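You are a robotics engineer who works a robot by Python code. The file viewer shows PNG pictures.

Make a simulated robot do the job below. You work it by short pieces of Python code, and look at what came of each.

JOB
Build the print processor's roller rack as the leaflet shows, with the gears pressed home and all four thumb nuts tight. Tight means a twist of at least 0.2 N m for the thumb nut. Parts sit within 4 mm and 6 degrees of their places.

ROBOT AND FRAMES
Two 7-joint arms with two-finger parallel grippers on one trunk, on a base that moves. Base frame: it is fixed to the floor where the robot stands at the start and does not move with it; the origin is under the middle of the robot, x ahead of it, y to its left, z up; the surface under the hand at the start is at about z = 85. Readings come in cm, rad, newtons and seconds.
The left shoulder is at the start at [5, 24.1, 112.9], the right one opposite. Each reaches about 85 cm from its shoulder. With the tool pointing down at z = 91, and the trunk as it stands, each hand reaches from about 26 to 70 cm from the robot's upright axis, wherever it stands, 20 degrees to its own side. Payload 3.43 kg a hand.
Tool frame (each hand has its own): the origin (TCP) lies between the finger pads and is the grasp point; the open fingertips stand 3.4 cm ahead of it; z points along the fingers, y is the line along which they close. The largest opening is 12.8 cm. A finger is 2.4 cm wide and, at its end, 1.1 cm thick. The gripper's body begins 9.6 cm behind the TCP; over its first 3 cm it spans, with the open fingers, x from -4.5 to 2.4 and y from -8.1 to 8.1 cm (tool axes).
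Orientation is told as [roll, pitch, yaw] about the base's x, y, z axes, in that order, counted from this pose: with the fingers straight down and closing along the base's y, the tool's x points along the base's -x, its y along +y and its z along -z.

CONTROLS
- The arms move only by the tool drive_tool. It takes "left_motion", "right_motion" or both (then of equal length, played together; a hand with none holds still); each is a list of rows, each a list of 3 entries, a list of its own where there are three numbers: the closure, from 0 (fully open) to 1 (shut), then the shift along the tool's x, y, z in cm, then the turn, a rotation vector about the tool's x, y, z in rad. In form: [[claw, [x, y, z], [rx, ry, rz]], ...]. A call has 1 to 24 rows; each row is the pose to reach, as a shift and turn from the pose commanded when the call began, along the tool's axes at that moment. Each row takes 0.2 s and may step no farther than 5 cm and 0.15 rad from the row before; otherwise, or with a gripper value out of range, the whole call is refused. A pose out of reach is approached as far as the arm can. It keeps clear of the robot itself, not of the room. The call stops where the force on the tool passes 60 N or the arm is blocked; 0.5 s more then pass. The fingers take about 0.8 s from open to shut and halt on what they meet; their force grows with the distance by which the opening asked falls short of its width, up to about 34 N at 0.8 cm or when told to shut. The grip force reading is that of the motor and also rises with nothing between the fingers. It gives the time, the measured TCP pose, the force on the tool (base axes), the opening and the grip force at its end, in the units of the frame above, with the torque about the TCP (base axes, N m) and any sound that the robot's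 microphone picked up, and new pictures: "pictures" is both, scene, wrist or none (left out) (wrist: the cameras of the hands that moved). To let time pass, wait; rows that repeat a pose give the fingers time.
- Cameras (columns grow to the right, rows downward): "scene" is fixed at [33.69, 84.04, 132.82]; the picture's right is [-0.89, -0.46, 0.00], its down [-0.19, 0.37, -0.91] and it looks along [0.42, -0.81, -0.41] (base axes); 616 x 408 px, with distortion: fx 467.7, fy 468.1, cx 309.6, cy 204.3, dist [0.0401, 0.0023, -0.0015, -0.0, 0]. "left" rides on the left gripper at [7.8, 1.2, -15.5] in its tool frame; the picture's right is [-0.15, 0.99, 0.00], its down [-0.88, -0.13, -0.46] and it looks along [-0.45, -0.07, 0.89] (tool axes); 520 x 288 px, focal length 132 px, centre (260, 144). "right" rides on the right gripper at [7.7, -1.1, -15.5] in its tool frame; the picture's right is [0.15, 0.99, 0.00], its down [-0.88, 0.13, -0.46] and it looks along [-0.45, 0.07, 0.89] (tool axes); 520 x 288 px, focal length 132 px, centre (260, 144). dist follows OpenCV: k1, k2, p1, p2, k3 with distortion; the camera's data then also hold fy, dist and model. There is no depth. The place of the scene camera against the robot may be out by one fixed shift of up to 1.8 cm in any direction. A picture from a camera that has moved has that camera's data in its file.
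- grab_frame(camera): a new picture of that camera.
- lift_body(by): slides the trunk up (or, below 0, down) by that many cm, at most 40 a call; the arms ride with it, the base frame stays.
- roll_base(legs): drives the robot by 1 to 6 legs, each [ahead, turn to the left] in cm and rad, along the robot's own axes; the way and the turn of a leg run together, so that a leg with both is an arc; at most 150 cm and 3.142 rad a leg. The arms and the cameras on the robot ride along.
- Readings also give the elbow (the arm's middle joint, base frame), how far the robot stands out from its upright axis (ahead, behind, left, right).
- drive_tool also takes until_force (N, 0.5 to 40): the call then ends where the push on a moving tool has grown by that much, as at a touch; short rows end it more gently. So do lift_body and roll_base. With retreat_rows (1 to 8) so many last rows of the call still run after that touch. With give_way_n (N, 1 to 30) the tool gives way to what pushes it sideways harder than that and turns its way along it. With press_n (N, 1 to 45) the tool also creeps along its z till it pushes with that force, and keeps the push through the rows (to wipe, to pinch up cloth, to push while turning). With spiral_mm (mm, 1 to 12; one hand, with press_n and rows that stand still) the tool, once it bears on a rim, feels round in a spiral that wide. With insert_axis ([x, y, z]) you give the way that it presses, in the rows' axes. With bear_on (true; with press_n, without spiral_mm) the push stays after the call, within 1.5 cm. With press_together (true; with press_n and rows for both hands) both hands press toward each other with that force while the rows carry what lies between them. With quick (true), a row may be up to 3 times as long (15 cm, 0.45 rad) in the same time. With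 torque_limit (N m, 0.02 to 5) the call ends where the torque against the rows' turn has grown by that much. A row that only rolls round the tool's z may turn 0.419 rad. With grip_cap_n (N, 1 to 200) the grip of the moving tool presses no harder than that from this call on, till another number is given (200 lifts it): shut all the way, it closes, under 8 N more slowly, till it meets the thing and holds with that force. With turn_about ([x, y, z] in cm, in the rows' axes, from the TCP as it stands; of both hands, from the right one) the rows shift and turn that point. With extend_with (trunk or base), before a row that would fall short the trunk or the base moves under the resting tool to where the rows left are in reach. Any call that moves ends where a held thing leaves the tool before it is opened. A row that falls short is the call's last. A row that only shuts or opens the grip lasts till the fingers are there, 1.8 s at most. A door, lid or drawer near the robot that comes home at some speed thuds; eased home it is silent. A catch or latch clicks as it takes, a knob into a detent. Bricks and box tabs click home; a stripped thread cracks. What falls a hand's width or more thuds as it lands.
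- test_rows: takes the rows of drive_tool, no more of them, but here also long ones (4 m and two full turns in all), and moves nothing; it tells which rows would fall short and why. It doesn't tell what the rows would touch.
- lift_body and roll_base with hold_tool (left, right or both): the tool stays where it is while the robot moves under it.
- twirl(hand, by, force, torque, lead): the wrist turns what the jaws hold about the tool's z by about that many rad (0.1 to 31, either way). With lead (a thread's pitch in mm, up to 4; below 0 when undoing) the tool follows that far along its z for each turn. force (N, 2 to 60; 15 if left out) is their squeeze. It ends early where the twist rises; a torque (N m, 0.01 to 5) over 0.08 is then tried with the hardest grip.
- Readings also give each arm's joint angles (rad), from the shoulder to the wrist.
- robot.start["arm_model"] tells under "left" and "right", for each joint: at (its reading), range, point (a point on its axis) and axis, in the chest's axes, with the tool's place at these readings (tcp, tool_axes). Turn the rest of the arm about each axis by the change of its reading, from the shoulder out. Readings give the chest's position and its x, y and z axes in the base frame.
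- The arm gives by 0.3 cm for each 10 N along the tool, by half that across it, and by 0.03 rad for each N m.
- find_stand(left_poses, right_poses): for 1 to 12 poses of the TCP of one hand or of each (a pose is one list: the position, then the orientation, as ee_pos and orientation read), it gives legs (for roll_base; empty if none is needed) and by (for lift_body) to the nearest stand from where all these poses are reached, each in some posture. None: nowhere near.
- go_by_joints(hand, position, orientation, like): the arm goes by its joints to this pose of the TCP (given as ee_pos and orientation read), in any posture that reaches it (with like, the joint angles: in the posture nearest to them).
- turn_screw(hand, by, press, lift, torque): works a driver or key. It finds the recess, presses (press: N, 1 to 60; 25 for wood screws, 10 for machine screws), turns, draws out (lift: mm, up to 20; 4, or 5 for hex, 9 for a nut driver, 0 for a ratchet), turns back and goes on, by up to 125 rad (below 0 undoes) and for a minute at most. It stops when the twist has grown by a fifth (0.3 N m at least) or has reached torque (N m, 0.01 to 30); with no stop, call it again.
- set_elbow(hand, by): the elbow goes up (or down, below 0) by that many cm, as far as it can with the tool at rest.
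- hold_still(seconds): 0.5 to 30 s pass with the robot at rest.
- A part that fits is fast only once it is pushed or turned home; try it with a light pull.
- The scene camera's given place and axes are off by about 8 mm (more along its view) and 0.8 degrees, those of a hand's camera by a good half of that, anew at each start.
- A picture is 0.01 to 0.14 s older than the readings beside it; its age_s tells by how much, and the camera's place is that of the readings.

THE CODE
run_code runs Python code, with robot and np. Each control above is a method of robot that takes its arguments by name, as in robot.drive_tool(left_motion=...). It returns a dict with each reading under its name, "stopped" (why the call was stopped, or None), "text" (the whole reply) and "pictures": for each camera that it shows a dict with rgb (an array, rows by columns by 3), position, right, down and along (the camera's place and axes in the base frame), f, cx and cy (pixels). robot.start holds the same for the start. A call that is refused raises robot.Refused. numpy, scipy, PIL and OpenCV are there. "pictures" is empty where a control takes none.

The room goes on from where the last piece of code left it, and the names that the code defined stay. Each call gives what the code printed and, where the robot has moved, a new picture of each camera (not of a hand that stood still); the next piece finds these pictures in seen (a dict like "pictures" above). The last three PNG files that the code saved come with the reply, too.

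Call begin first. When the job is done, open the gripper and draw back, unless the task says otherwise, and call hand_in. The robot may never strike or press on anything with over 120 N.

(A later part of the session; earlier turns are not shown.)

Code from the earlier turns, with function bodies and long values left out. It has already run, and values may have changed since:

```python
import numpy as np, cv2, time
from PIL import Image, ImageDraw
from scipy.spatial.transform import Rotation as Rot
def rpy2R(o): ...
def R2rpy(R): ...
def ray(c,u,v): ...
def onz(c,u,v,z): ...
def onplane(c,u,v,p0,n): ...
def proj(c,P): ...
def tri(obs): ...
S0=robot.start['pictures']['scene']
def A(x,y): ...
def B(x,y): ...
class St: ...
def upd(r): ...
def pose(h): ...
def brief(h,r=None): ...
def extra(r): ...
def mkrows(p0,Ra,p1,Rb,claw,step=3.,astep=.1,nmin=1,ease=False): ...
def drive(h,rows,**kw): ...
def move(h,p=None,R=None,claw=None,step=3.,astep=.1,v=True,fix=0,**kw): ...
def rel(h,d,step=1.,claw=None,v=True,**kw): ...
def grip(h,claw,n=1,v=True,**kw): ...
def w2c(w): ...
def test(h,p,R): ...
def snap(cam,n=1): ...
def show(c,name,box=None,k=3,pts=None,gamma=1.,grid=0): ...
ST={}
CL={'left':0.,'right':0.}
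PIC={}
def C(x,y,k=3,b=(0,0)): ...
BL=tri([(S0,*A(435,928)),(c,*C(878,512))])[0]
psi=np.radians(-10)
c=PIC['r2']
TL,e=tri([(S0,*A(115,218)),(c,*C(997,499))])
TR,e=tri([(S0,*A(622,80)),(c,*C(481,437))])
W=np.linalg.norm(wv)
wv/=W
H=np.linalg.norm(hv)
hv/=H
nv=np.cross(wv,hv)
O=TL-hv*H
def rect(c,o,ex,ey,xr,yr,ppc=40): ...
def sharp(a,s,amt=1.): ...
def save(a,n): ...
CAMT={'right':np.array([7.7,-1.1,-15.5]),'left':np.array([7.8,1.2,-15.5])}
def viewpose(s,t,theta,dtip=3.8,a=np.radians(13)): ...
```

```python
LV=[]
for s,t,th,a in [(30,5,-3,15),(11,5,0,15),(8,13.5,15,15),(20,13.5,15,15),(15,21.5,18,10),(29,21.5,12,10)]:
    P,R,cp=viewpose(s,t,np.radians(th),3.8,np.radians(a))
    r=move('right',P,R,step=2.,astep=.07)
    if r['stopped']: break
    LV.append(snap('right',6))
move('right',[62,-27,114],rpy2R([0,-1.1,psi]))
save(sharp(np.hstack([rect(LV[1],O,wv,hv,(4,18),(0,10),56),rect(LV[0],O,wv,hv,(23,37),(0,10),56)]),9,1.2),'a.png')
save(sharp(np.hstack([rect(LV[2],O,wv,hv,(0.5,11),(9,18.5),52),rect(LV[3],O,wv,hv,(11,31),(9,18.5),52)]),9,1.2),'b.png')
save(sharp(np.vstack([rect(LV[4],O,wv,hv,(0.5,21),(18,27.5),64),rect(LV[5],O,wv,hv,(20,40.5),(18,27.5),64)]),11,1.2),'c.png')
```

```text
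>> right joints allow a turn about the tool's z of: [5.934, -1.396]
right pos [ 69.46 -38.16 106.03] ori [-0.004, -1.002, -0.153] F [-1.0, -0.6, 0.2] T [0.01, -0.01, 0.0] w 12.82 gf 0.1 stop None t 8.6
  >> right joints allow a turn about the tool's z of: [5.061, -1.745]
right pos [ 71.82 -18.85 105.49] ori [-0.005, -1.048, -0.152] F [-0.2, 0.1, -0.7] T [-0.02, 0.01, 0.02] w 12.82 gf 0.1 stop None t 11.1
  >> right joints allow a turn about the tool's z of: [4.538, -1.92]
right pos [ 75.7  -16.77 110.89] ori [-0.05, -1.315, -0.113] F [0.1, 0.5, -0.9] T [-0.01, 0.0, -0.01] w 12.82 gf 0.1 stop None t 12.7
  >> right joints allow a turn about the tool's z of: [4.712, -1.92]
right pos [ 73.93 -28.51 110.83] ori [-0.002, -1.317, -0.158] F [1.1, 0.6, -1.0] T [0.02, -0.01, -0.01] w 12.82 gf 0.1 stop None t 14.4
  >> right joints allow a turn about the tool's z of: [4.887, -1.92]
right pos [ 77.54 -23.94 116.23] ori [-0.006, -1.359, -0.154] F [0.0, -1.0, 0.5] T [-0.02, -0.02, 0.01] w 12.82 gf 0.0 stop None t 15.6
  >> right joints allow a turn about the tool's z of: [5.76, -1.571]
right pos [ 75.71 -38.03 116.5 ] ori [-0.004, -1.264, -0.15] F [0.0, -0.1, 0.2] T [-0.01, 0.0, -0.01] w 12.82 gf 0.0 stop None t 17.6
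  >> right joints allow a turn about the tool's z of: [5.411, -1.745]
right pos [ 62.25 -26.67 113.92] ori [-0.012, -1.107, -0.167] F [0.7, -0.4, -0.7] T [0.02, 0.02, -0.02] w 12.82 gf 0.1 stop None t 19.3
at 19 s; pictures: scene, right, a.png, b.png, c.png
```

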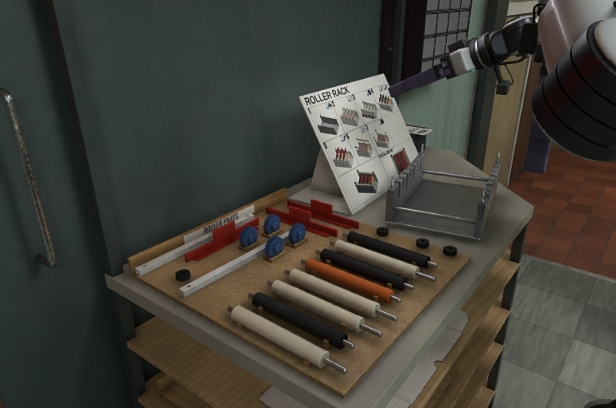

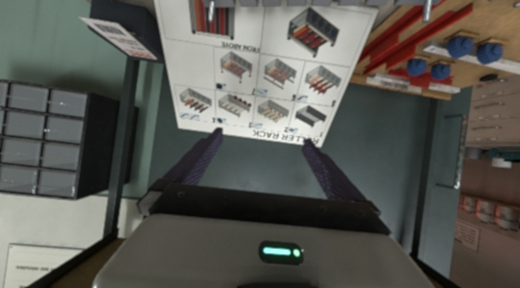

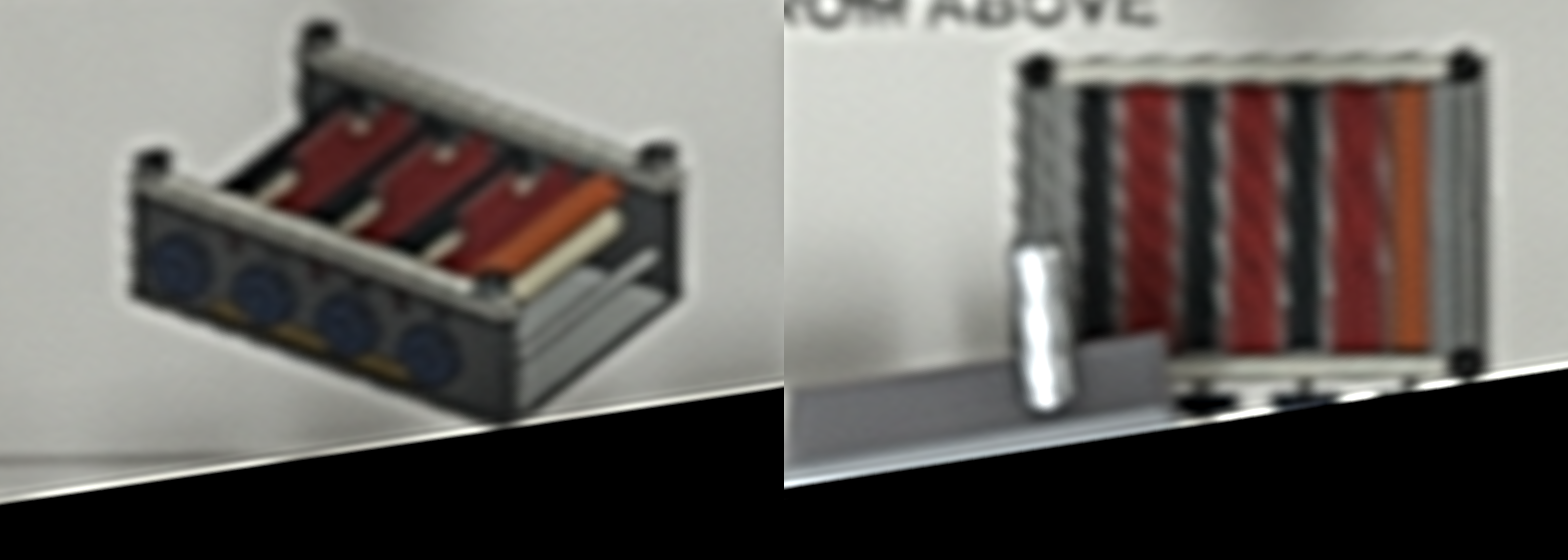

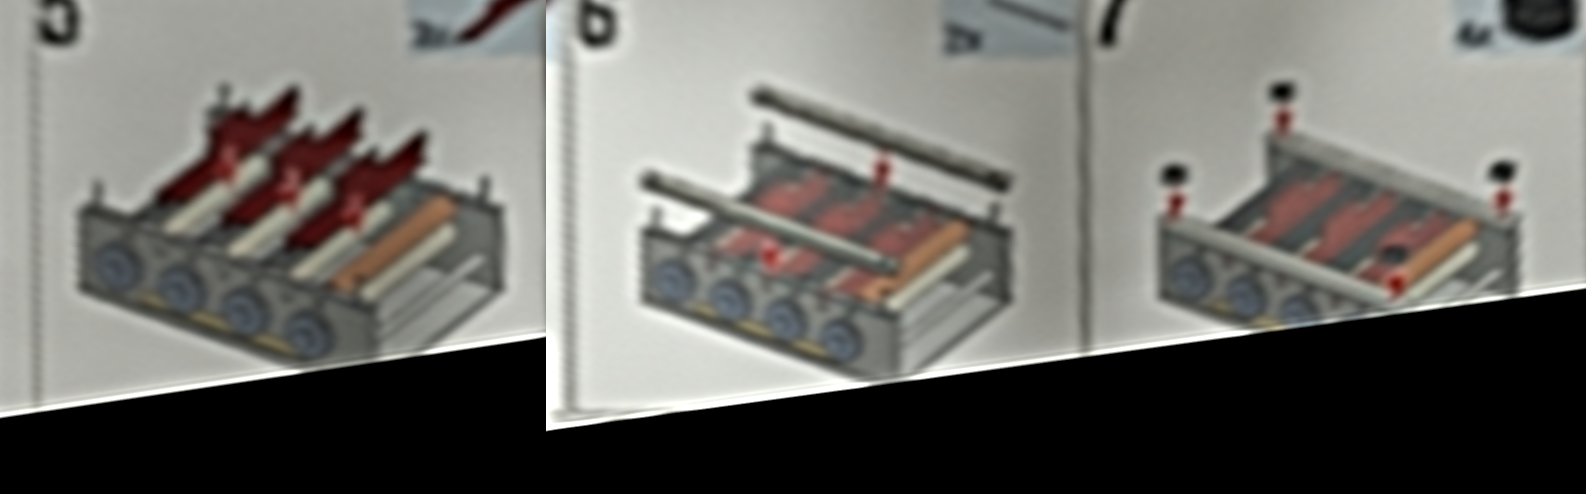

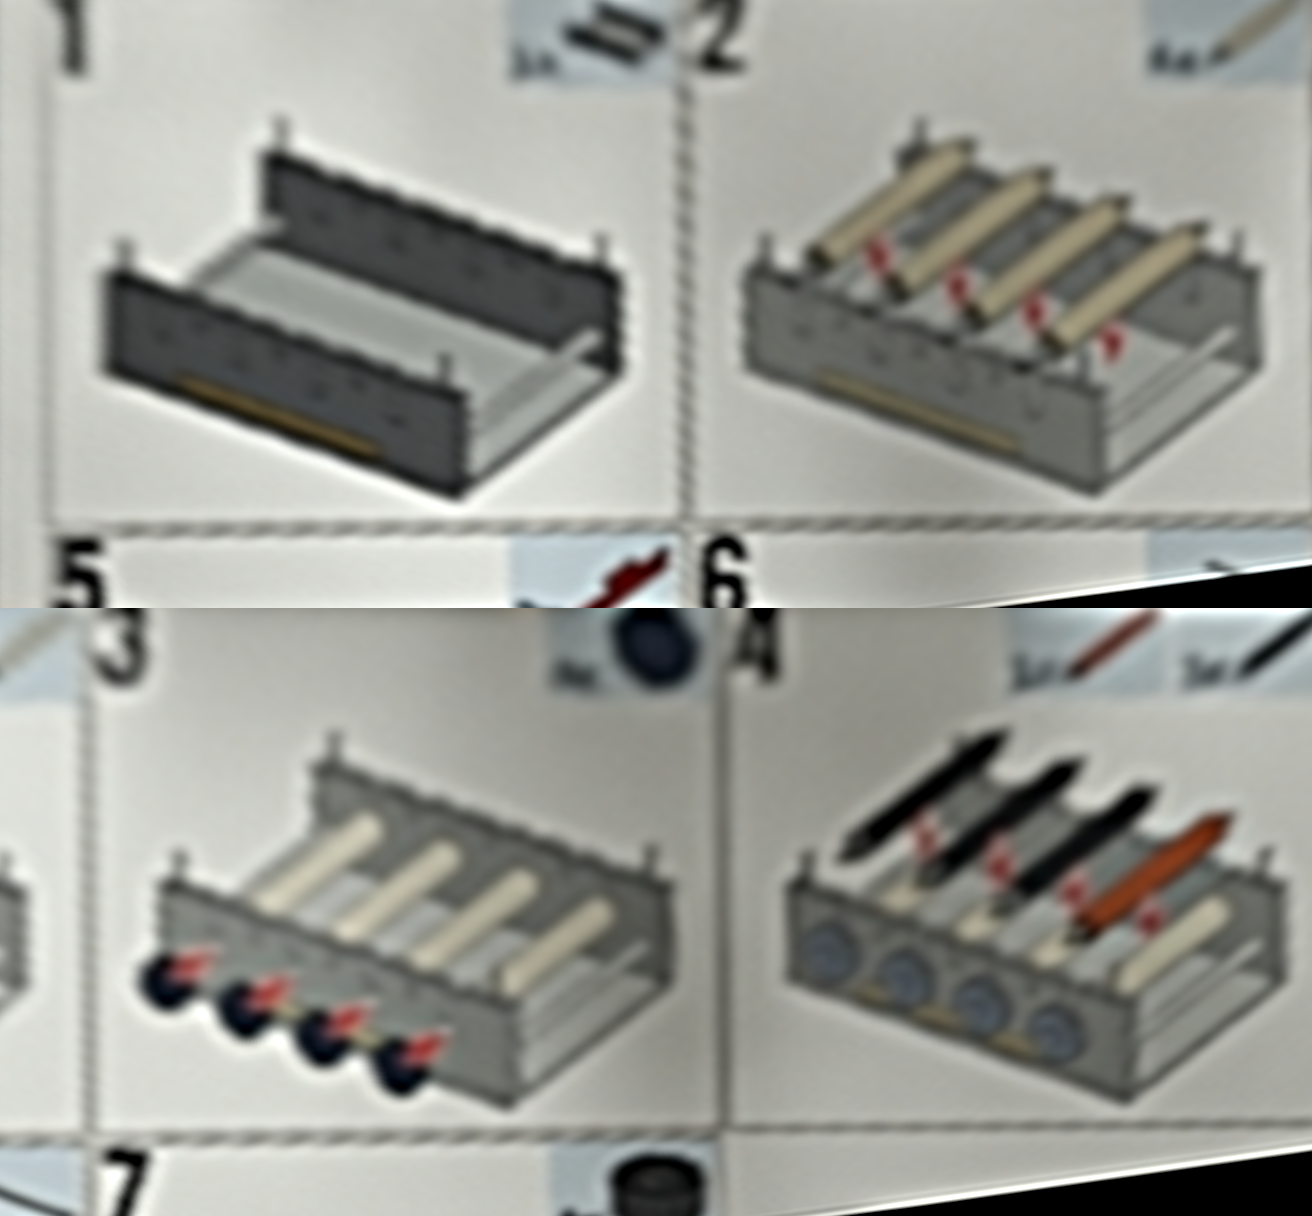

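```python
RV=[]
def vw(h,L,p,o,n=3,**kw):
    r=move(h,p,rpy2R(o),step=3.5,astep=.12,v=False,**kw)
    p1,R1=pose(h); err=np.linalg.norm(p1-p)
    print(len(L),h,np.round(p1,2),np.round(ST[h+'_orientation'],3).tolist(),'err',round(err,2),r['stopped'],ST[h+'_joint angles'])
    if r['stopped']: raise RuntimeError('stopped')
    L.append(snap(h,n))
_extra=extra
def extra(r):
    known=('time_s','left_','right_','trunk travel','robot x','stands out','chest','right joints allow','left joints allow')
    ls=[l for l in r['text'].split('\n') if l.strip() and not l.startswith(known)]
    if ls: print('  >>',' | '.join(ls))
vw('right',RV,[64,-36,105],[0,-0.7,-0.1])
vw('right',RV,[46,-24,108],[0,-0.7,0])
vw('right',RV,[37,-24,97],[0,-0.7,0])
save(sharp(rect(RV[0],O,wv,hv,(23,37),(-1,10),70),13,1.2),'a.png')
show(RV[1],'b.png',k=3); show(RV[2],'c.png',k=3)
```

```text
0 right [ 63.65 -36.12 105.13] [0.007, -0.695, -0.107] err 0.39 None [1.991, 0.986, -2.014, 1.611, -1.845, 0.958, -2.293]
1 right [ 45.65 -23.88 107.76] [-0.011, -0.701, 0.004] err 0.44 None [2.18, 1.115, -1.939, 2.381, -1.939, 1.304, -1.819]
  >> right hand out of reach, approached as far as the arm can: row 2 (row 2: joint 4 at its end (1 is at the shoulder); short by 2.1 cm and 0.0 rad)
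2 right [ 42.66 -23.79 104.02] [-0.001, -0.698, 0.006] err 9.02 None [2.094, 1.176, -2.002, 2.513, -2.105, 1.29, -1.717]
at 23 s; pictures: scene, right, a.png, b.png, c.png
```

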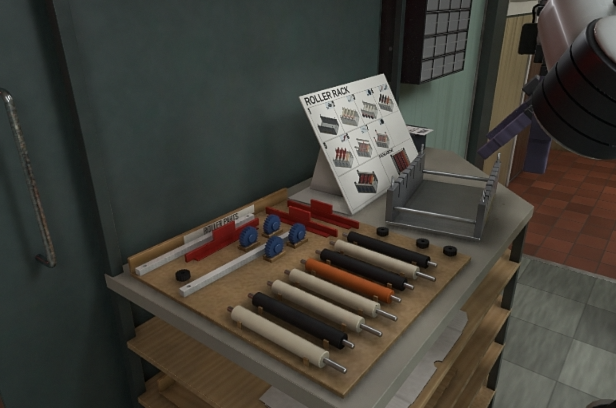

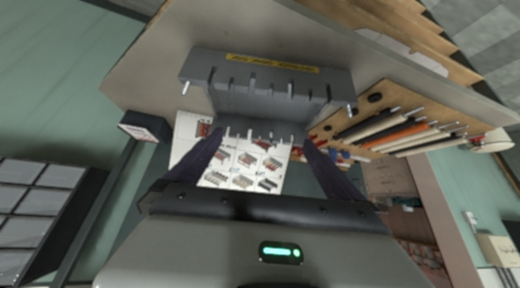

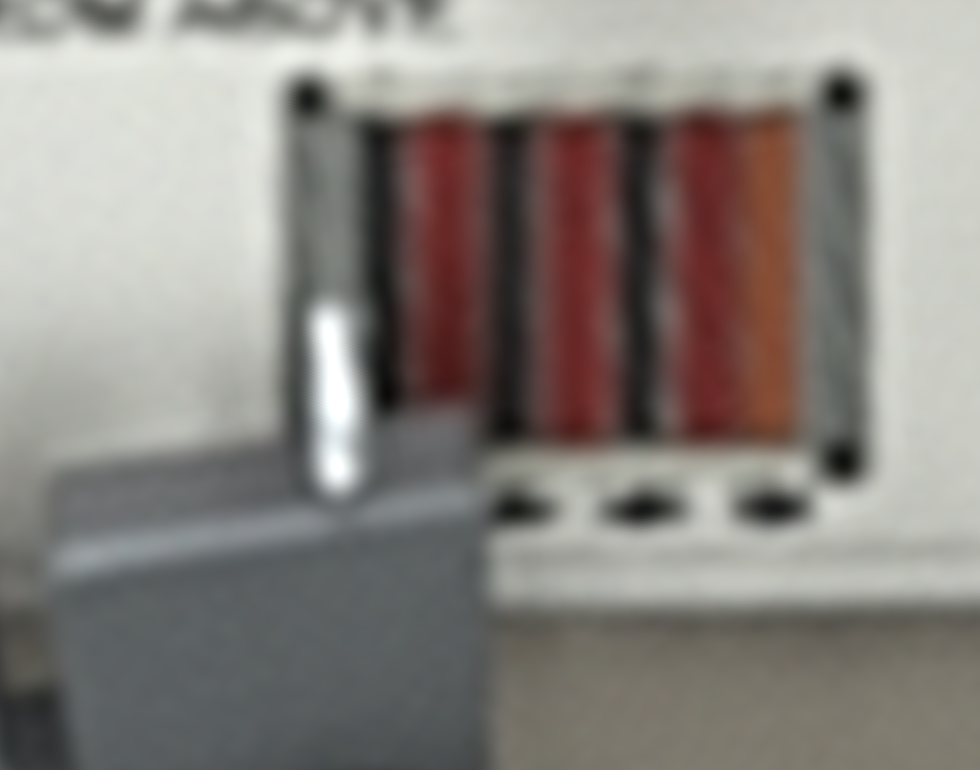

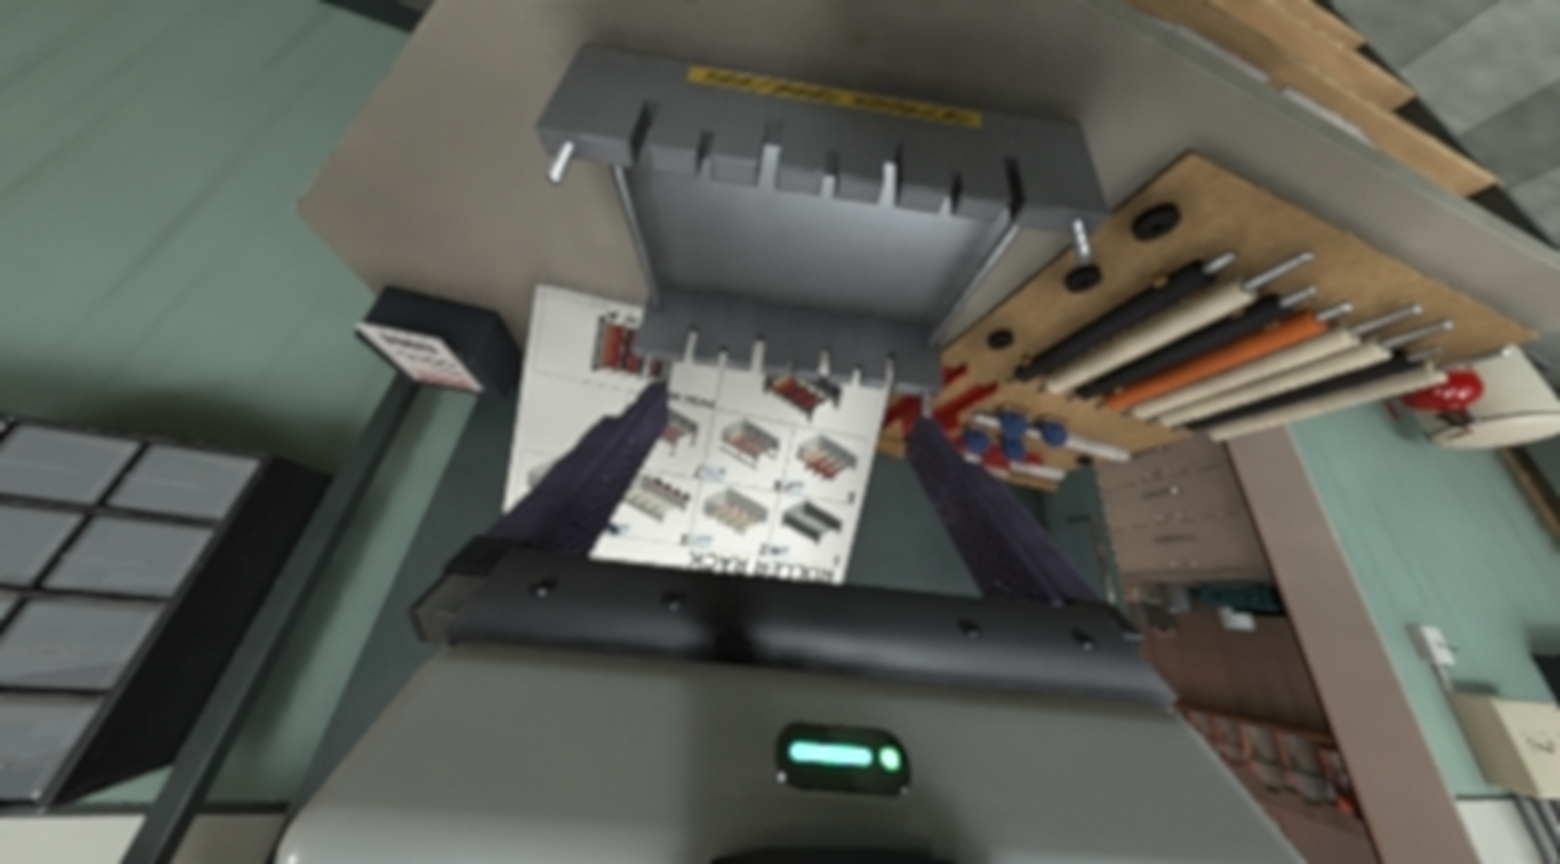

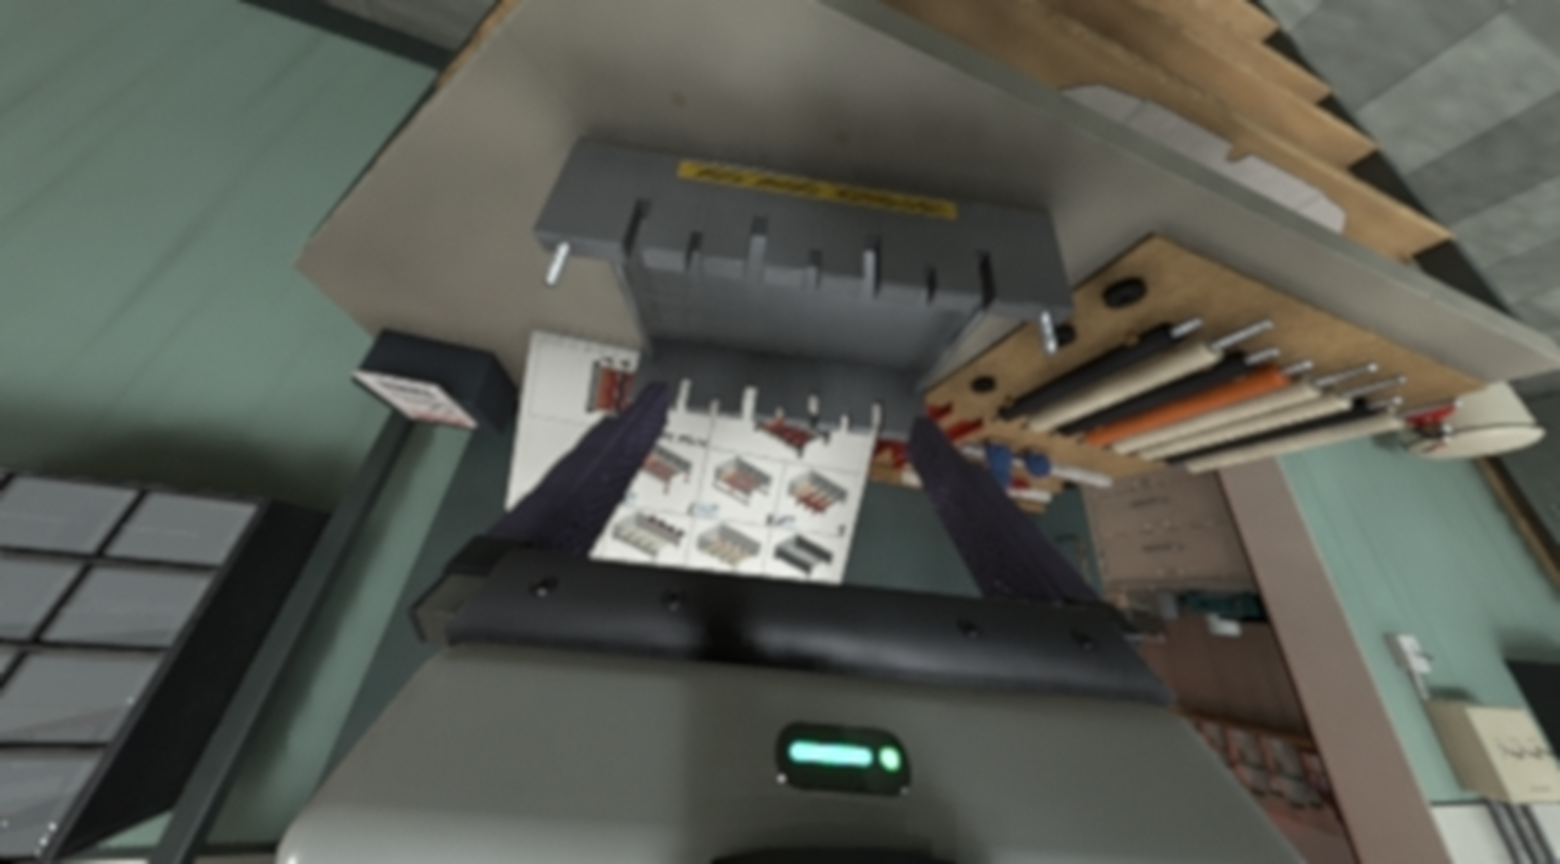

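```python
r=move('right',[50,-23,103],rpy2R([0,0,0]))
for i in range(3):
    g=robot.grab_frame(camera='right'); print({k:v for k,v in g.items() if k in('time_s','right_ee_pos','right_orientation')}, g['pictures']['right']['position'])
print(g.keys())
r=upd(robot.hold_still(seconds=1)); brief('right')
g=robot.grab_frame(camera='right'); print(g['pictures']['right']['position'])
p,R=pose('right'); c=g['pictures']['right']; print(R.T@(c['position']-p), R.T@c['right'],R.T@c['down'],R.T@c['along'])
for i in range(2):
    move('right',[50,-23,103],rpy2R([0,0,0]))
show(snap('right',3),'a.png',k=3)
```

```text
right pos [ 50.44 -23.5  102.89] ori [0.003, 0.0, 0.001] F [-0.5, -0.5, 0.9] T [-0.01, -0.06, 0.0] w 12.82 gf 0.0 stop None t 24.9
{} [ 42.54 -24.83 118.42]
{} [ 42.54 -24.83 118.42]
{} [ 42.54 -24.83 118.42]
dict_keys(['stopped', 'text', 'taken', 'pictures'])
right pos [ 50.47 -23.47 102.88] ori [0.0, -0.004, 0.0] F [0.4, 0.2, -0.4] T [0.03, 0.0, 0.0] w 12.82 gf 0.0 stop None t 25.9
[ 42.49 -24.72 118.41]
[  7.92  -1.25 -15.56] [ 0.15  0.99 -0.  ] [-0.88  0.13 -0.46] [-0.45  0.07  0.89]
right pos [ 49.9  -22.99 103.05] ori [-0.003, 0.004, 0.001] F [0.4, -0.3, -0.6] T [0.02, 0.0, -0.01] w 12.82 gf 0.0 stop None t 26.4
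right pos [ 50.04 -22.9  102.91] ori [-0.003, 0.004, 0.001] F [0.3, 0.8, -0.5] T [-0.01, -0.01, 0.01] w 12.82 gf 0.0 stop None t 27.0
at 27 s; pictures: scene, right, a.png
```

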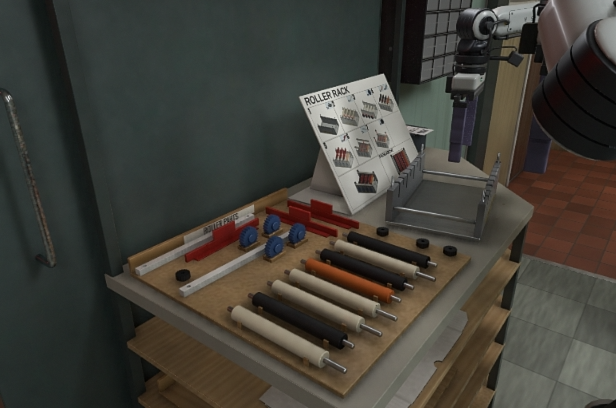

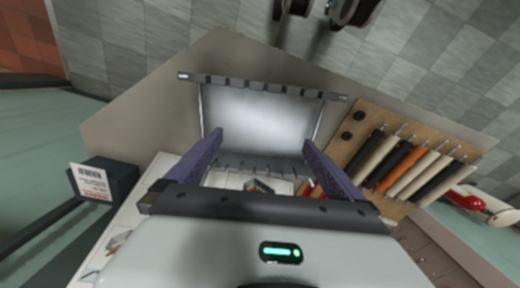

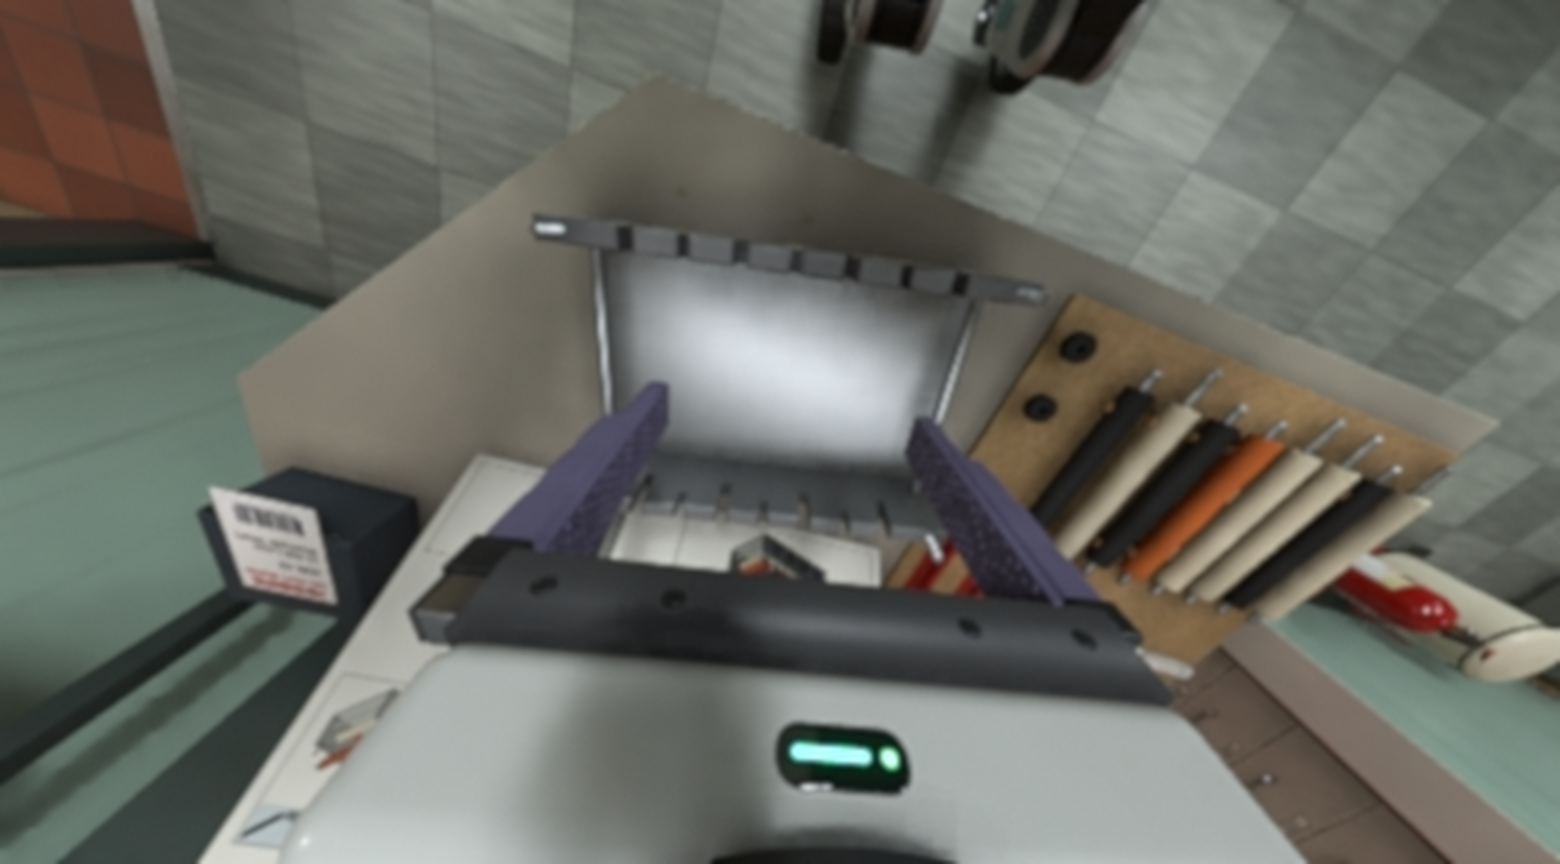

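```python
CMD={}
def sync(h): CMD[h]=pose(h)
def mv(h,p=None,R=None,claw=None,step=3.,astep=.1,v=True,tail=0,**kw):
    """move relative to the tracked commanded pose"""
    if claw is None: claw=CL[h]
    p=CMD[h][0] if p is None else np.array(p,float); R=CMD[h][1] if R is None else R
    while True:
        p0,Ra=CMD[h]
        rows=mkrows(p0,Ra,p,R,claw,step,astep); rows+= [rows[-1]]*tail
        r=drive(h,rows[:24],**kw); l=rows[:24][-1]
        if r['stopped'] or 'out of reach' in r['text']: sync(h); break
        CMD[h]=(p0+Ra@np.array(l[1]),Ra@Rot.from_rotvec(l[2]).as_matrix())
        if len(rows)<=24: break
    if v: brief(h)
    return r
def dev(h):
    p,R=pose(h); return p-CMD[h][0], Rot.from_matrix(R@CMD[h][1].T).as_rotvec()
sync('right')
for p,o in [([50,-23,103],[0,0,0]),([58,-23,103],[0,0,0]),([58,-13,103],[0,0,0]),([50,-13,103],[0,0,-.5]),([50,-13,103],[0,0,-1.0]),([52,-20,103],[0,0,-1.57]),([48,-25,103],[0,0,-2.2]),([46,-23,103],[0,0,-3.1]),([50,-30,103],[0,0,-1.57]),([55,-33,103],[0,0,-.6]),([50,-23,103],[0,0,0])]:
    r=mv('right',p,rpy2R(o),v=False,astep=.14); d=dev('right')
    upd(robot.hold_still(seconds=.5)); d2=dev('right')
    RV.append(snap('right',3)); c=RV[-1]; P,R=pose('right')
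    print(p,o,d[0],d[1]*1000,'|',d2[0],d2[1]*1000,'|',R.T@(c['position']-P),ST['robot x, y, heading'],ST['chest position'])
```

```text
[50, -23, 103] [0, 0, 0] [-0.08  0.02 -0.03] [ 3.   -4.    1.01] | [-0.06  0.01 -0.03] [ 3.   -4.    1.01] | [  7.65  -1.38 -15.6 ] [-0.36, -0.25, 0.002] [-0.04, 0.08, 118.95]
[58, -23, 103] [0, 0, 0] [-0.06 -0.28  0.13] [ 2. -1.  0.] | [-0.08 -0.32  0.14] [ 2. -3. -1.] | [  7.77  -1.33 -15.46] [-0.36, -0.25, 0.002] [0.1, 0.11, 119.07]
[58, -13, 103] [0, 0, 0] [-0.14 -0.14  0.14] [ 2. -3. -3.] | [-0.15 -0.15  0.12] [ 4.   -3.   -0.99] | [  7.82  -1.21 -15.52] [-0.36, -0.25, 0.002] [0.11, 0.11, 119.07]
[50, -13, 103] [0, 0, -0.5] [-0.01 -0.19  0.18] [ 5.   -9.59 -3.97] | [ 0.   -0.17  0.16] [ 6.46 -6.95  0.01] | [  7.63  -1.18 -15.39] [-0.36, -0.25, 0.002] [-0.02, 0.04, 118.96]
[50, -13, 103] [0, 0, -1.0] [-0.08 -0.16  0.22] [ 9.05 -4.9  -7.02] | [-0.07 -0.17  0.22] [ 8.22 -5.42 -2.02] | [  7.7   -1.19 -15.47] [-0.36, -0.25, 0.002] [0.05, 0.05, 118.93]
[52, -20, 103] [0, 0, -1.57] [-0.01 -0.29 -0.17] [ 11.    -0.05 -10.  ] | [-0.01 -0.27 -0.21] [ 8.   -1.02 -6.  ] | [  7.75  -1.1  -15.58] [-0.36, -0.25, 0.002] [0.05, 0.05, 118.93]
[48, -25, 103] [0, 0, -2.2] [-0.07 -0.03  0.11] [ 7.11 -8.91 -4.02] | [-0.06  0.    0.12] [ 6.32 -8.31  0.98] | [  7.6   -0.99 -15.4 ] [-0.36, -0.25, 0.002] [0.05, 0.05, 118.88]
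[46, -23, 103] [0, 0, -3.1] [-0.16  0.08  0.06] [ 2.31 -7.92 -4.99] | [-0.14  0.06  0.08] [ 6.28 -6.75 -0.98] | [  7.88  -1.03 -15.44] [-0.36, -0.25, 0.002] [0.08, -0.06, 118.82]
[50, -30, 103] [0, 0, -1.57] [-0.09 -0.16 -0.09] [ 6.   -9.   -2.03] | [-0.06 -0.14 -0.09] [ 3.99 -7.   -4.01] | [  7.71  -1.1  -15.56] [-0.36, -0.25, 0.002] [0.05, 0.04, 118.98]
[55, -33, 103] [0, 0, -0.6] [0.04 0.02 0.05] [ 8.03 -0.67 -4.01] | [0.02 0.01 0.04] [11.07 -1.54 -4.02] | [  7.79  -1.23 -15.37] [-0.36, -0.25, 0.002] [0.05, 0.04, 118.93]
[50, -23, 103] [0, 0, 0] [-0.27  0.18  0.07] [ 5.99 -7.01 -3.98] | [-0.26  0.14  0.07] [ 6.98 -5.02 -5.98] | [  7.69  -1.37 -15.63] [-0.36, -0.25, 0.002] [-0.01, -0.04, 118.74]
at 48 s; pictures: scene
```

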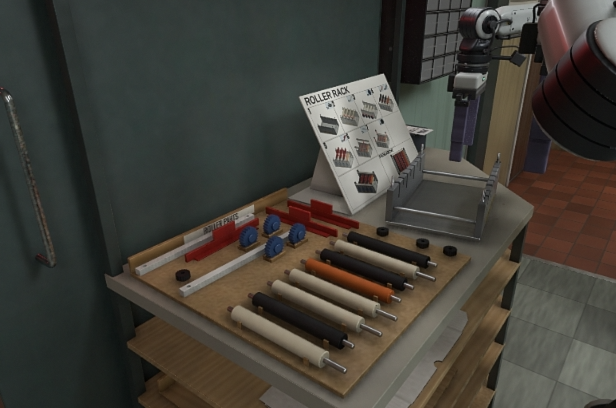

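```python
def snap(cam,n=1,hold=True):
    if cam!='scene' and hold:
        ps=[];Rs=[]
        for i in range(2):
            upd(robot.hold_still(seconds=.5)); p,R=pose(cam); ps.append(p); Rs.append(R)
    rs=[robot.grab_frame(camera=cam)['pictures'][cam] for i in range(n)]
    c=dict(rs[-1]); c['rgb']=np.mean([q['rgb'].astype(np.float32) for q in rs],0)
    c['base']=list(ST['robot x, y, heading']); c['cam']=cam
    if cam!='scene':
        c['tcp']=(np.mean(ps,0),Rot.from_matrix(Rs).mean().as_matrix()) if hold else pose(cam)
        c['w']=ST[cam+'_gripper_width']; c['q']=ST[cam+'_joint angles']
    return c
for c in RV+LV+[PIC['r1'],PIC['r2']]: c['cam']='right'
mv('right',[44,-34,108],rpy2R([0,0,0]))
sync('left'); LW=[]
for p,o in [([45,18,102],[0,0,0]),([56,28,97],[0,0,0]),([57,10,97],[0,0,0]),([68,12,98],[0,-.3,0]),([68,28,98],[0,-.3,0]),([76,20,100],[0,-.6,0]),([58,20,98],[0,0,.8]),([56,16,98],[0,0,1.57]),([52,6,99],[0,0,2.3]),([54,18,98],[0,0,3.1])]:
    r=mv('left',p,rpy2R(o),v=False,astep=.13); 
    LW.append(snap('left',3)); d=dev('left')
    print(p,o,d[0],d[1]*1000,r['stopped'],ST['left_joint angles'])
    if r['stopped']: break
show(LW[3],'a.png',k=3); show(LW[5],'b.png',k=3); show(LW[-1],'c.png',k=3)
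```

```text
right pos [ 43.74 -33.85 108.05] ori [0.009, -0.008, -0.006] F [0.4, -0.3, 0.0] T [-0.01, 0.05, 0.02] w 12.82 gf 0.1 stop None t 49.6
[45, 18, 102] [0, 0, 0] [ 0.19  0.16 -0.07] [-1.  0.  0.] None [1.717, 0.735, -1.545, 1.798, 1.705, -1.667, 1.07]
[56, 28, 97] [0, 0, 0] [ 0.18 -0.07  0.09] [-0. -2. -1.] None [1.63, 0.7, -1.602, 1.274, 1.613, -1.592, 0.574]
[57, 10, 97] [0, 0, 0] [-0.03  0.18 -0.41] [-0. -2. -1.] None [1.604, 0.281, -1.58, 1.107, 1.6, -1.585, 0.826]
[68, 12, 98] [0, -0.3, 0] [ 0.15  0.19 -0.04] [-3.82  0.   -2.18] None [1.613, 0.204, -1.613, 0.834, 1.447, -1.33, 0.651]
[68, 28, 98] [0, -0.3, 0] [0.14 0.07 0.11] [-3.82  0.   -2.18] None [1.587, 0.527, -1.555, 0.927, 1.452, -1.323, 0.412]
[76, 20, 100] [0, -0.6, 0] [ 0.05  0.05 -0.19] [ 0.  1. -1.] None [1.562, 0.319, -1.545, 0.789, 1.251, -1.052, 0.545]
[58, 20, 98] [0, 0, 0.8] [0.32 0.08 0.12] [-4.22 -1.47 -2.  ] None [1.55, 0.489, -1.471, 1.148, 1.518, -1.642, 1.456]
[56, 16, 98] [0, 0, 1.57] [ 0.28  0.06 -0.02] [-2.  1. -0.] None [1.534, 0.452, -1.452, 1.243, 1.508, -1.656, 2.354]
[52, 6, 99] [0, 0, 2.3] [ 0.12 -0.13 -0.02] [ 1.33 -1.49 -3.  ] None [2.185, -0.01, -2.52, 1.325, 2.562, -1.038, 3.018]
  >> left hand out of reach, approached as far as the arm can: row 1 (row 1: joint 3, 7 at its end (1 is at the shoulder); short by 0.9 cm and 0.07 rad)
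[54, 18, 98] [0, 0, 3.1] [ 0.05 -0.07 -0.05] [-0.72 -0.7  -0.  ] None [2.183, -0.002, -2.55, 1.312, 2.601, -1.04, 3.012]
at 75 s; pictures: scene, right, left, a.png, b.png, c.png
```

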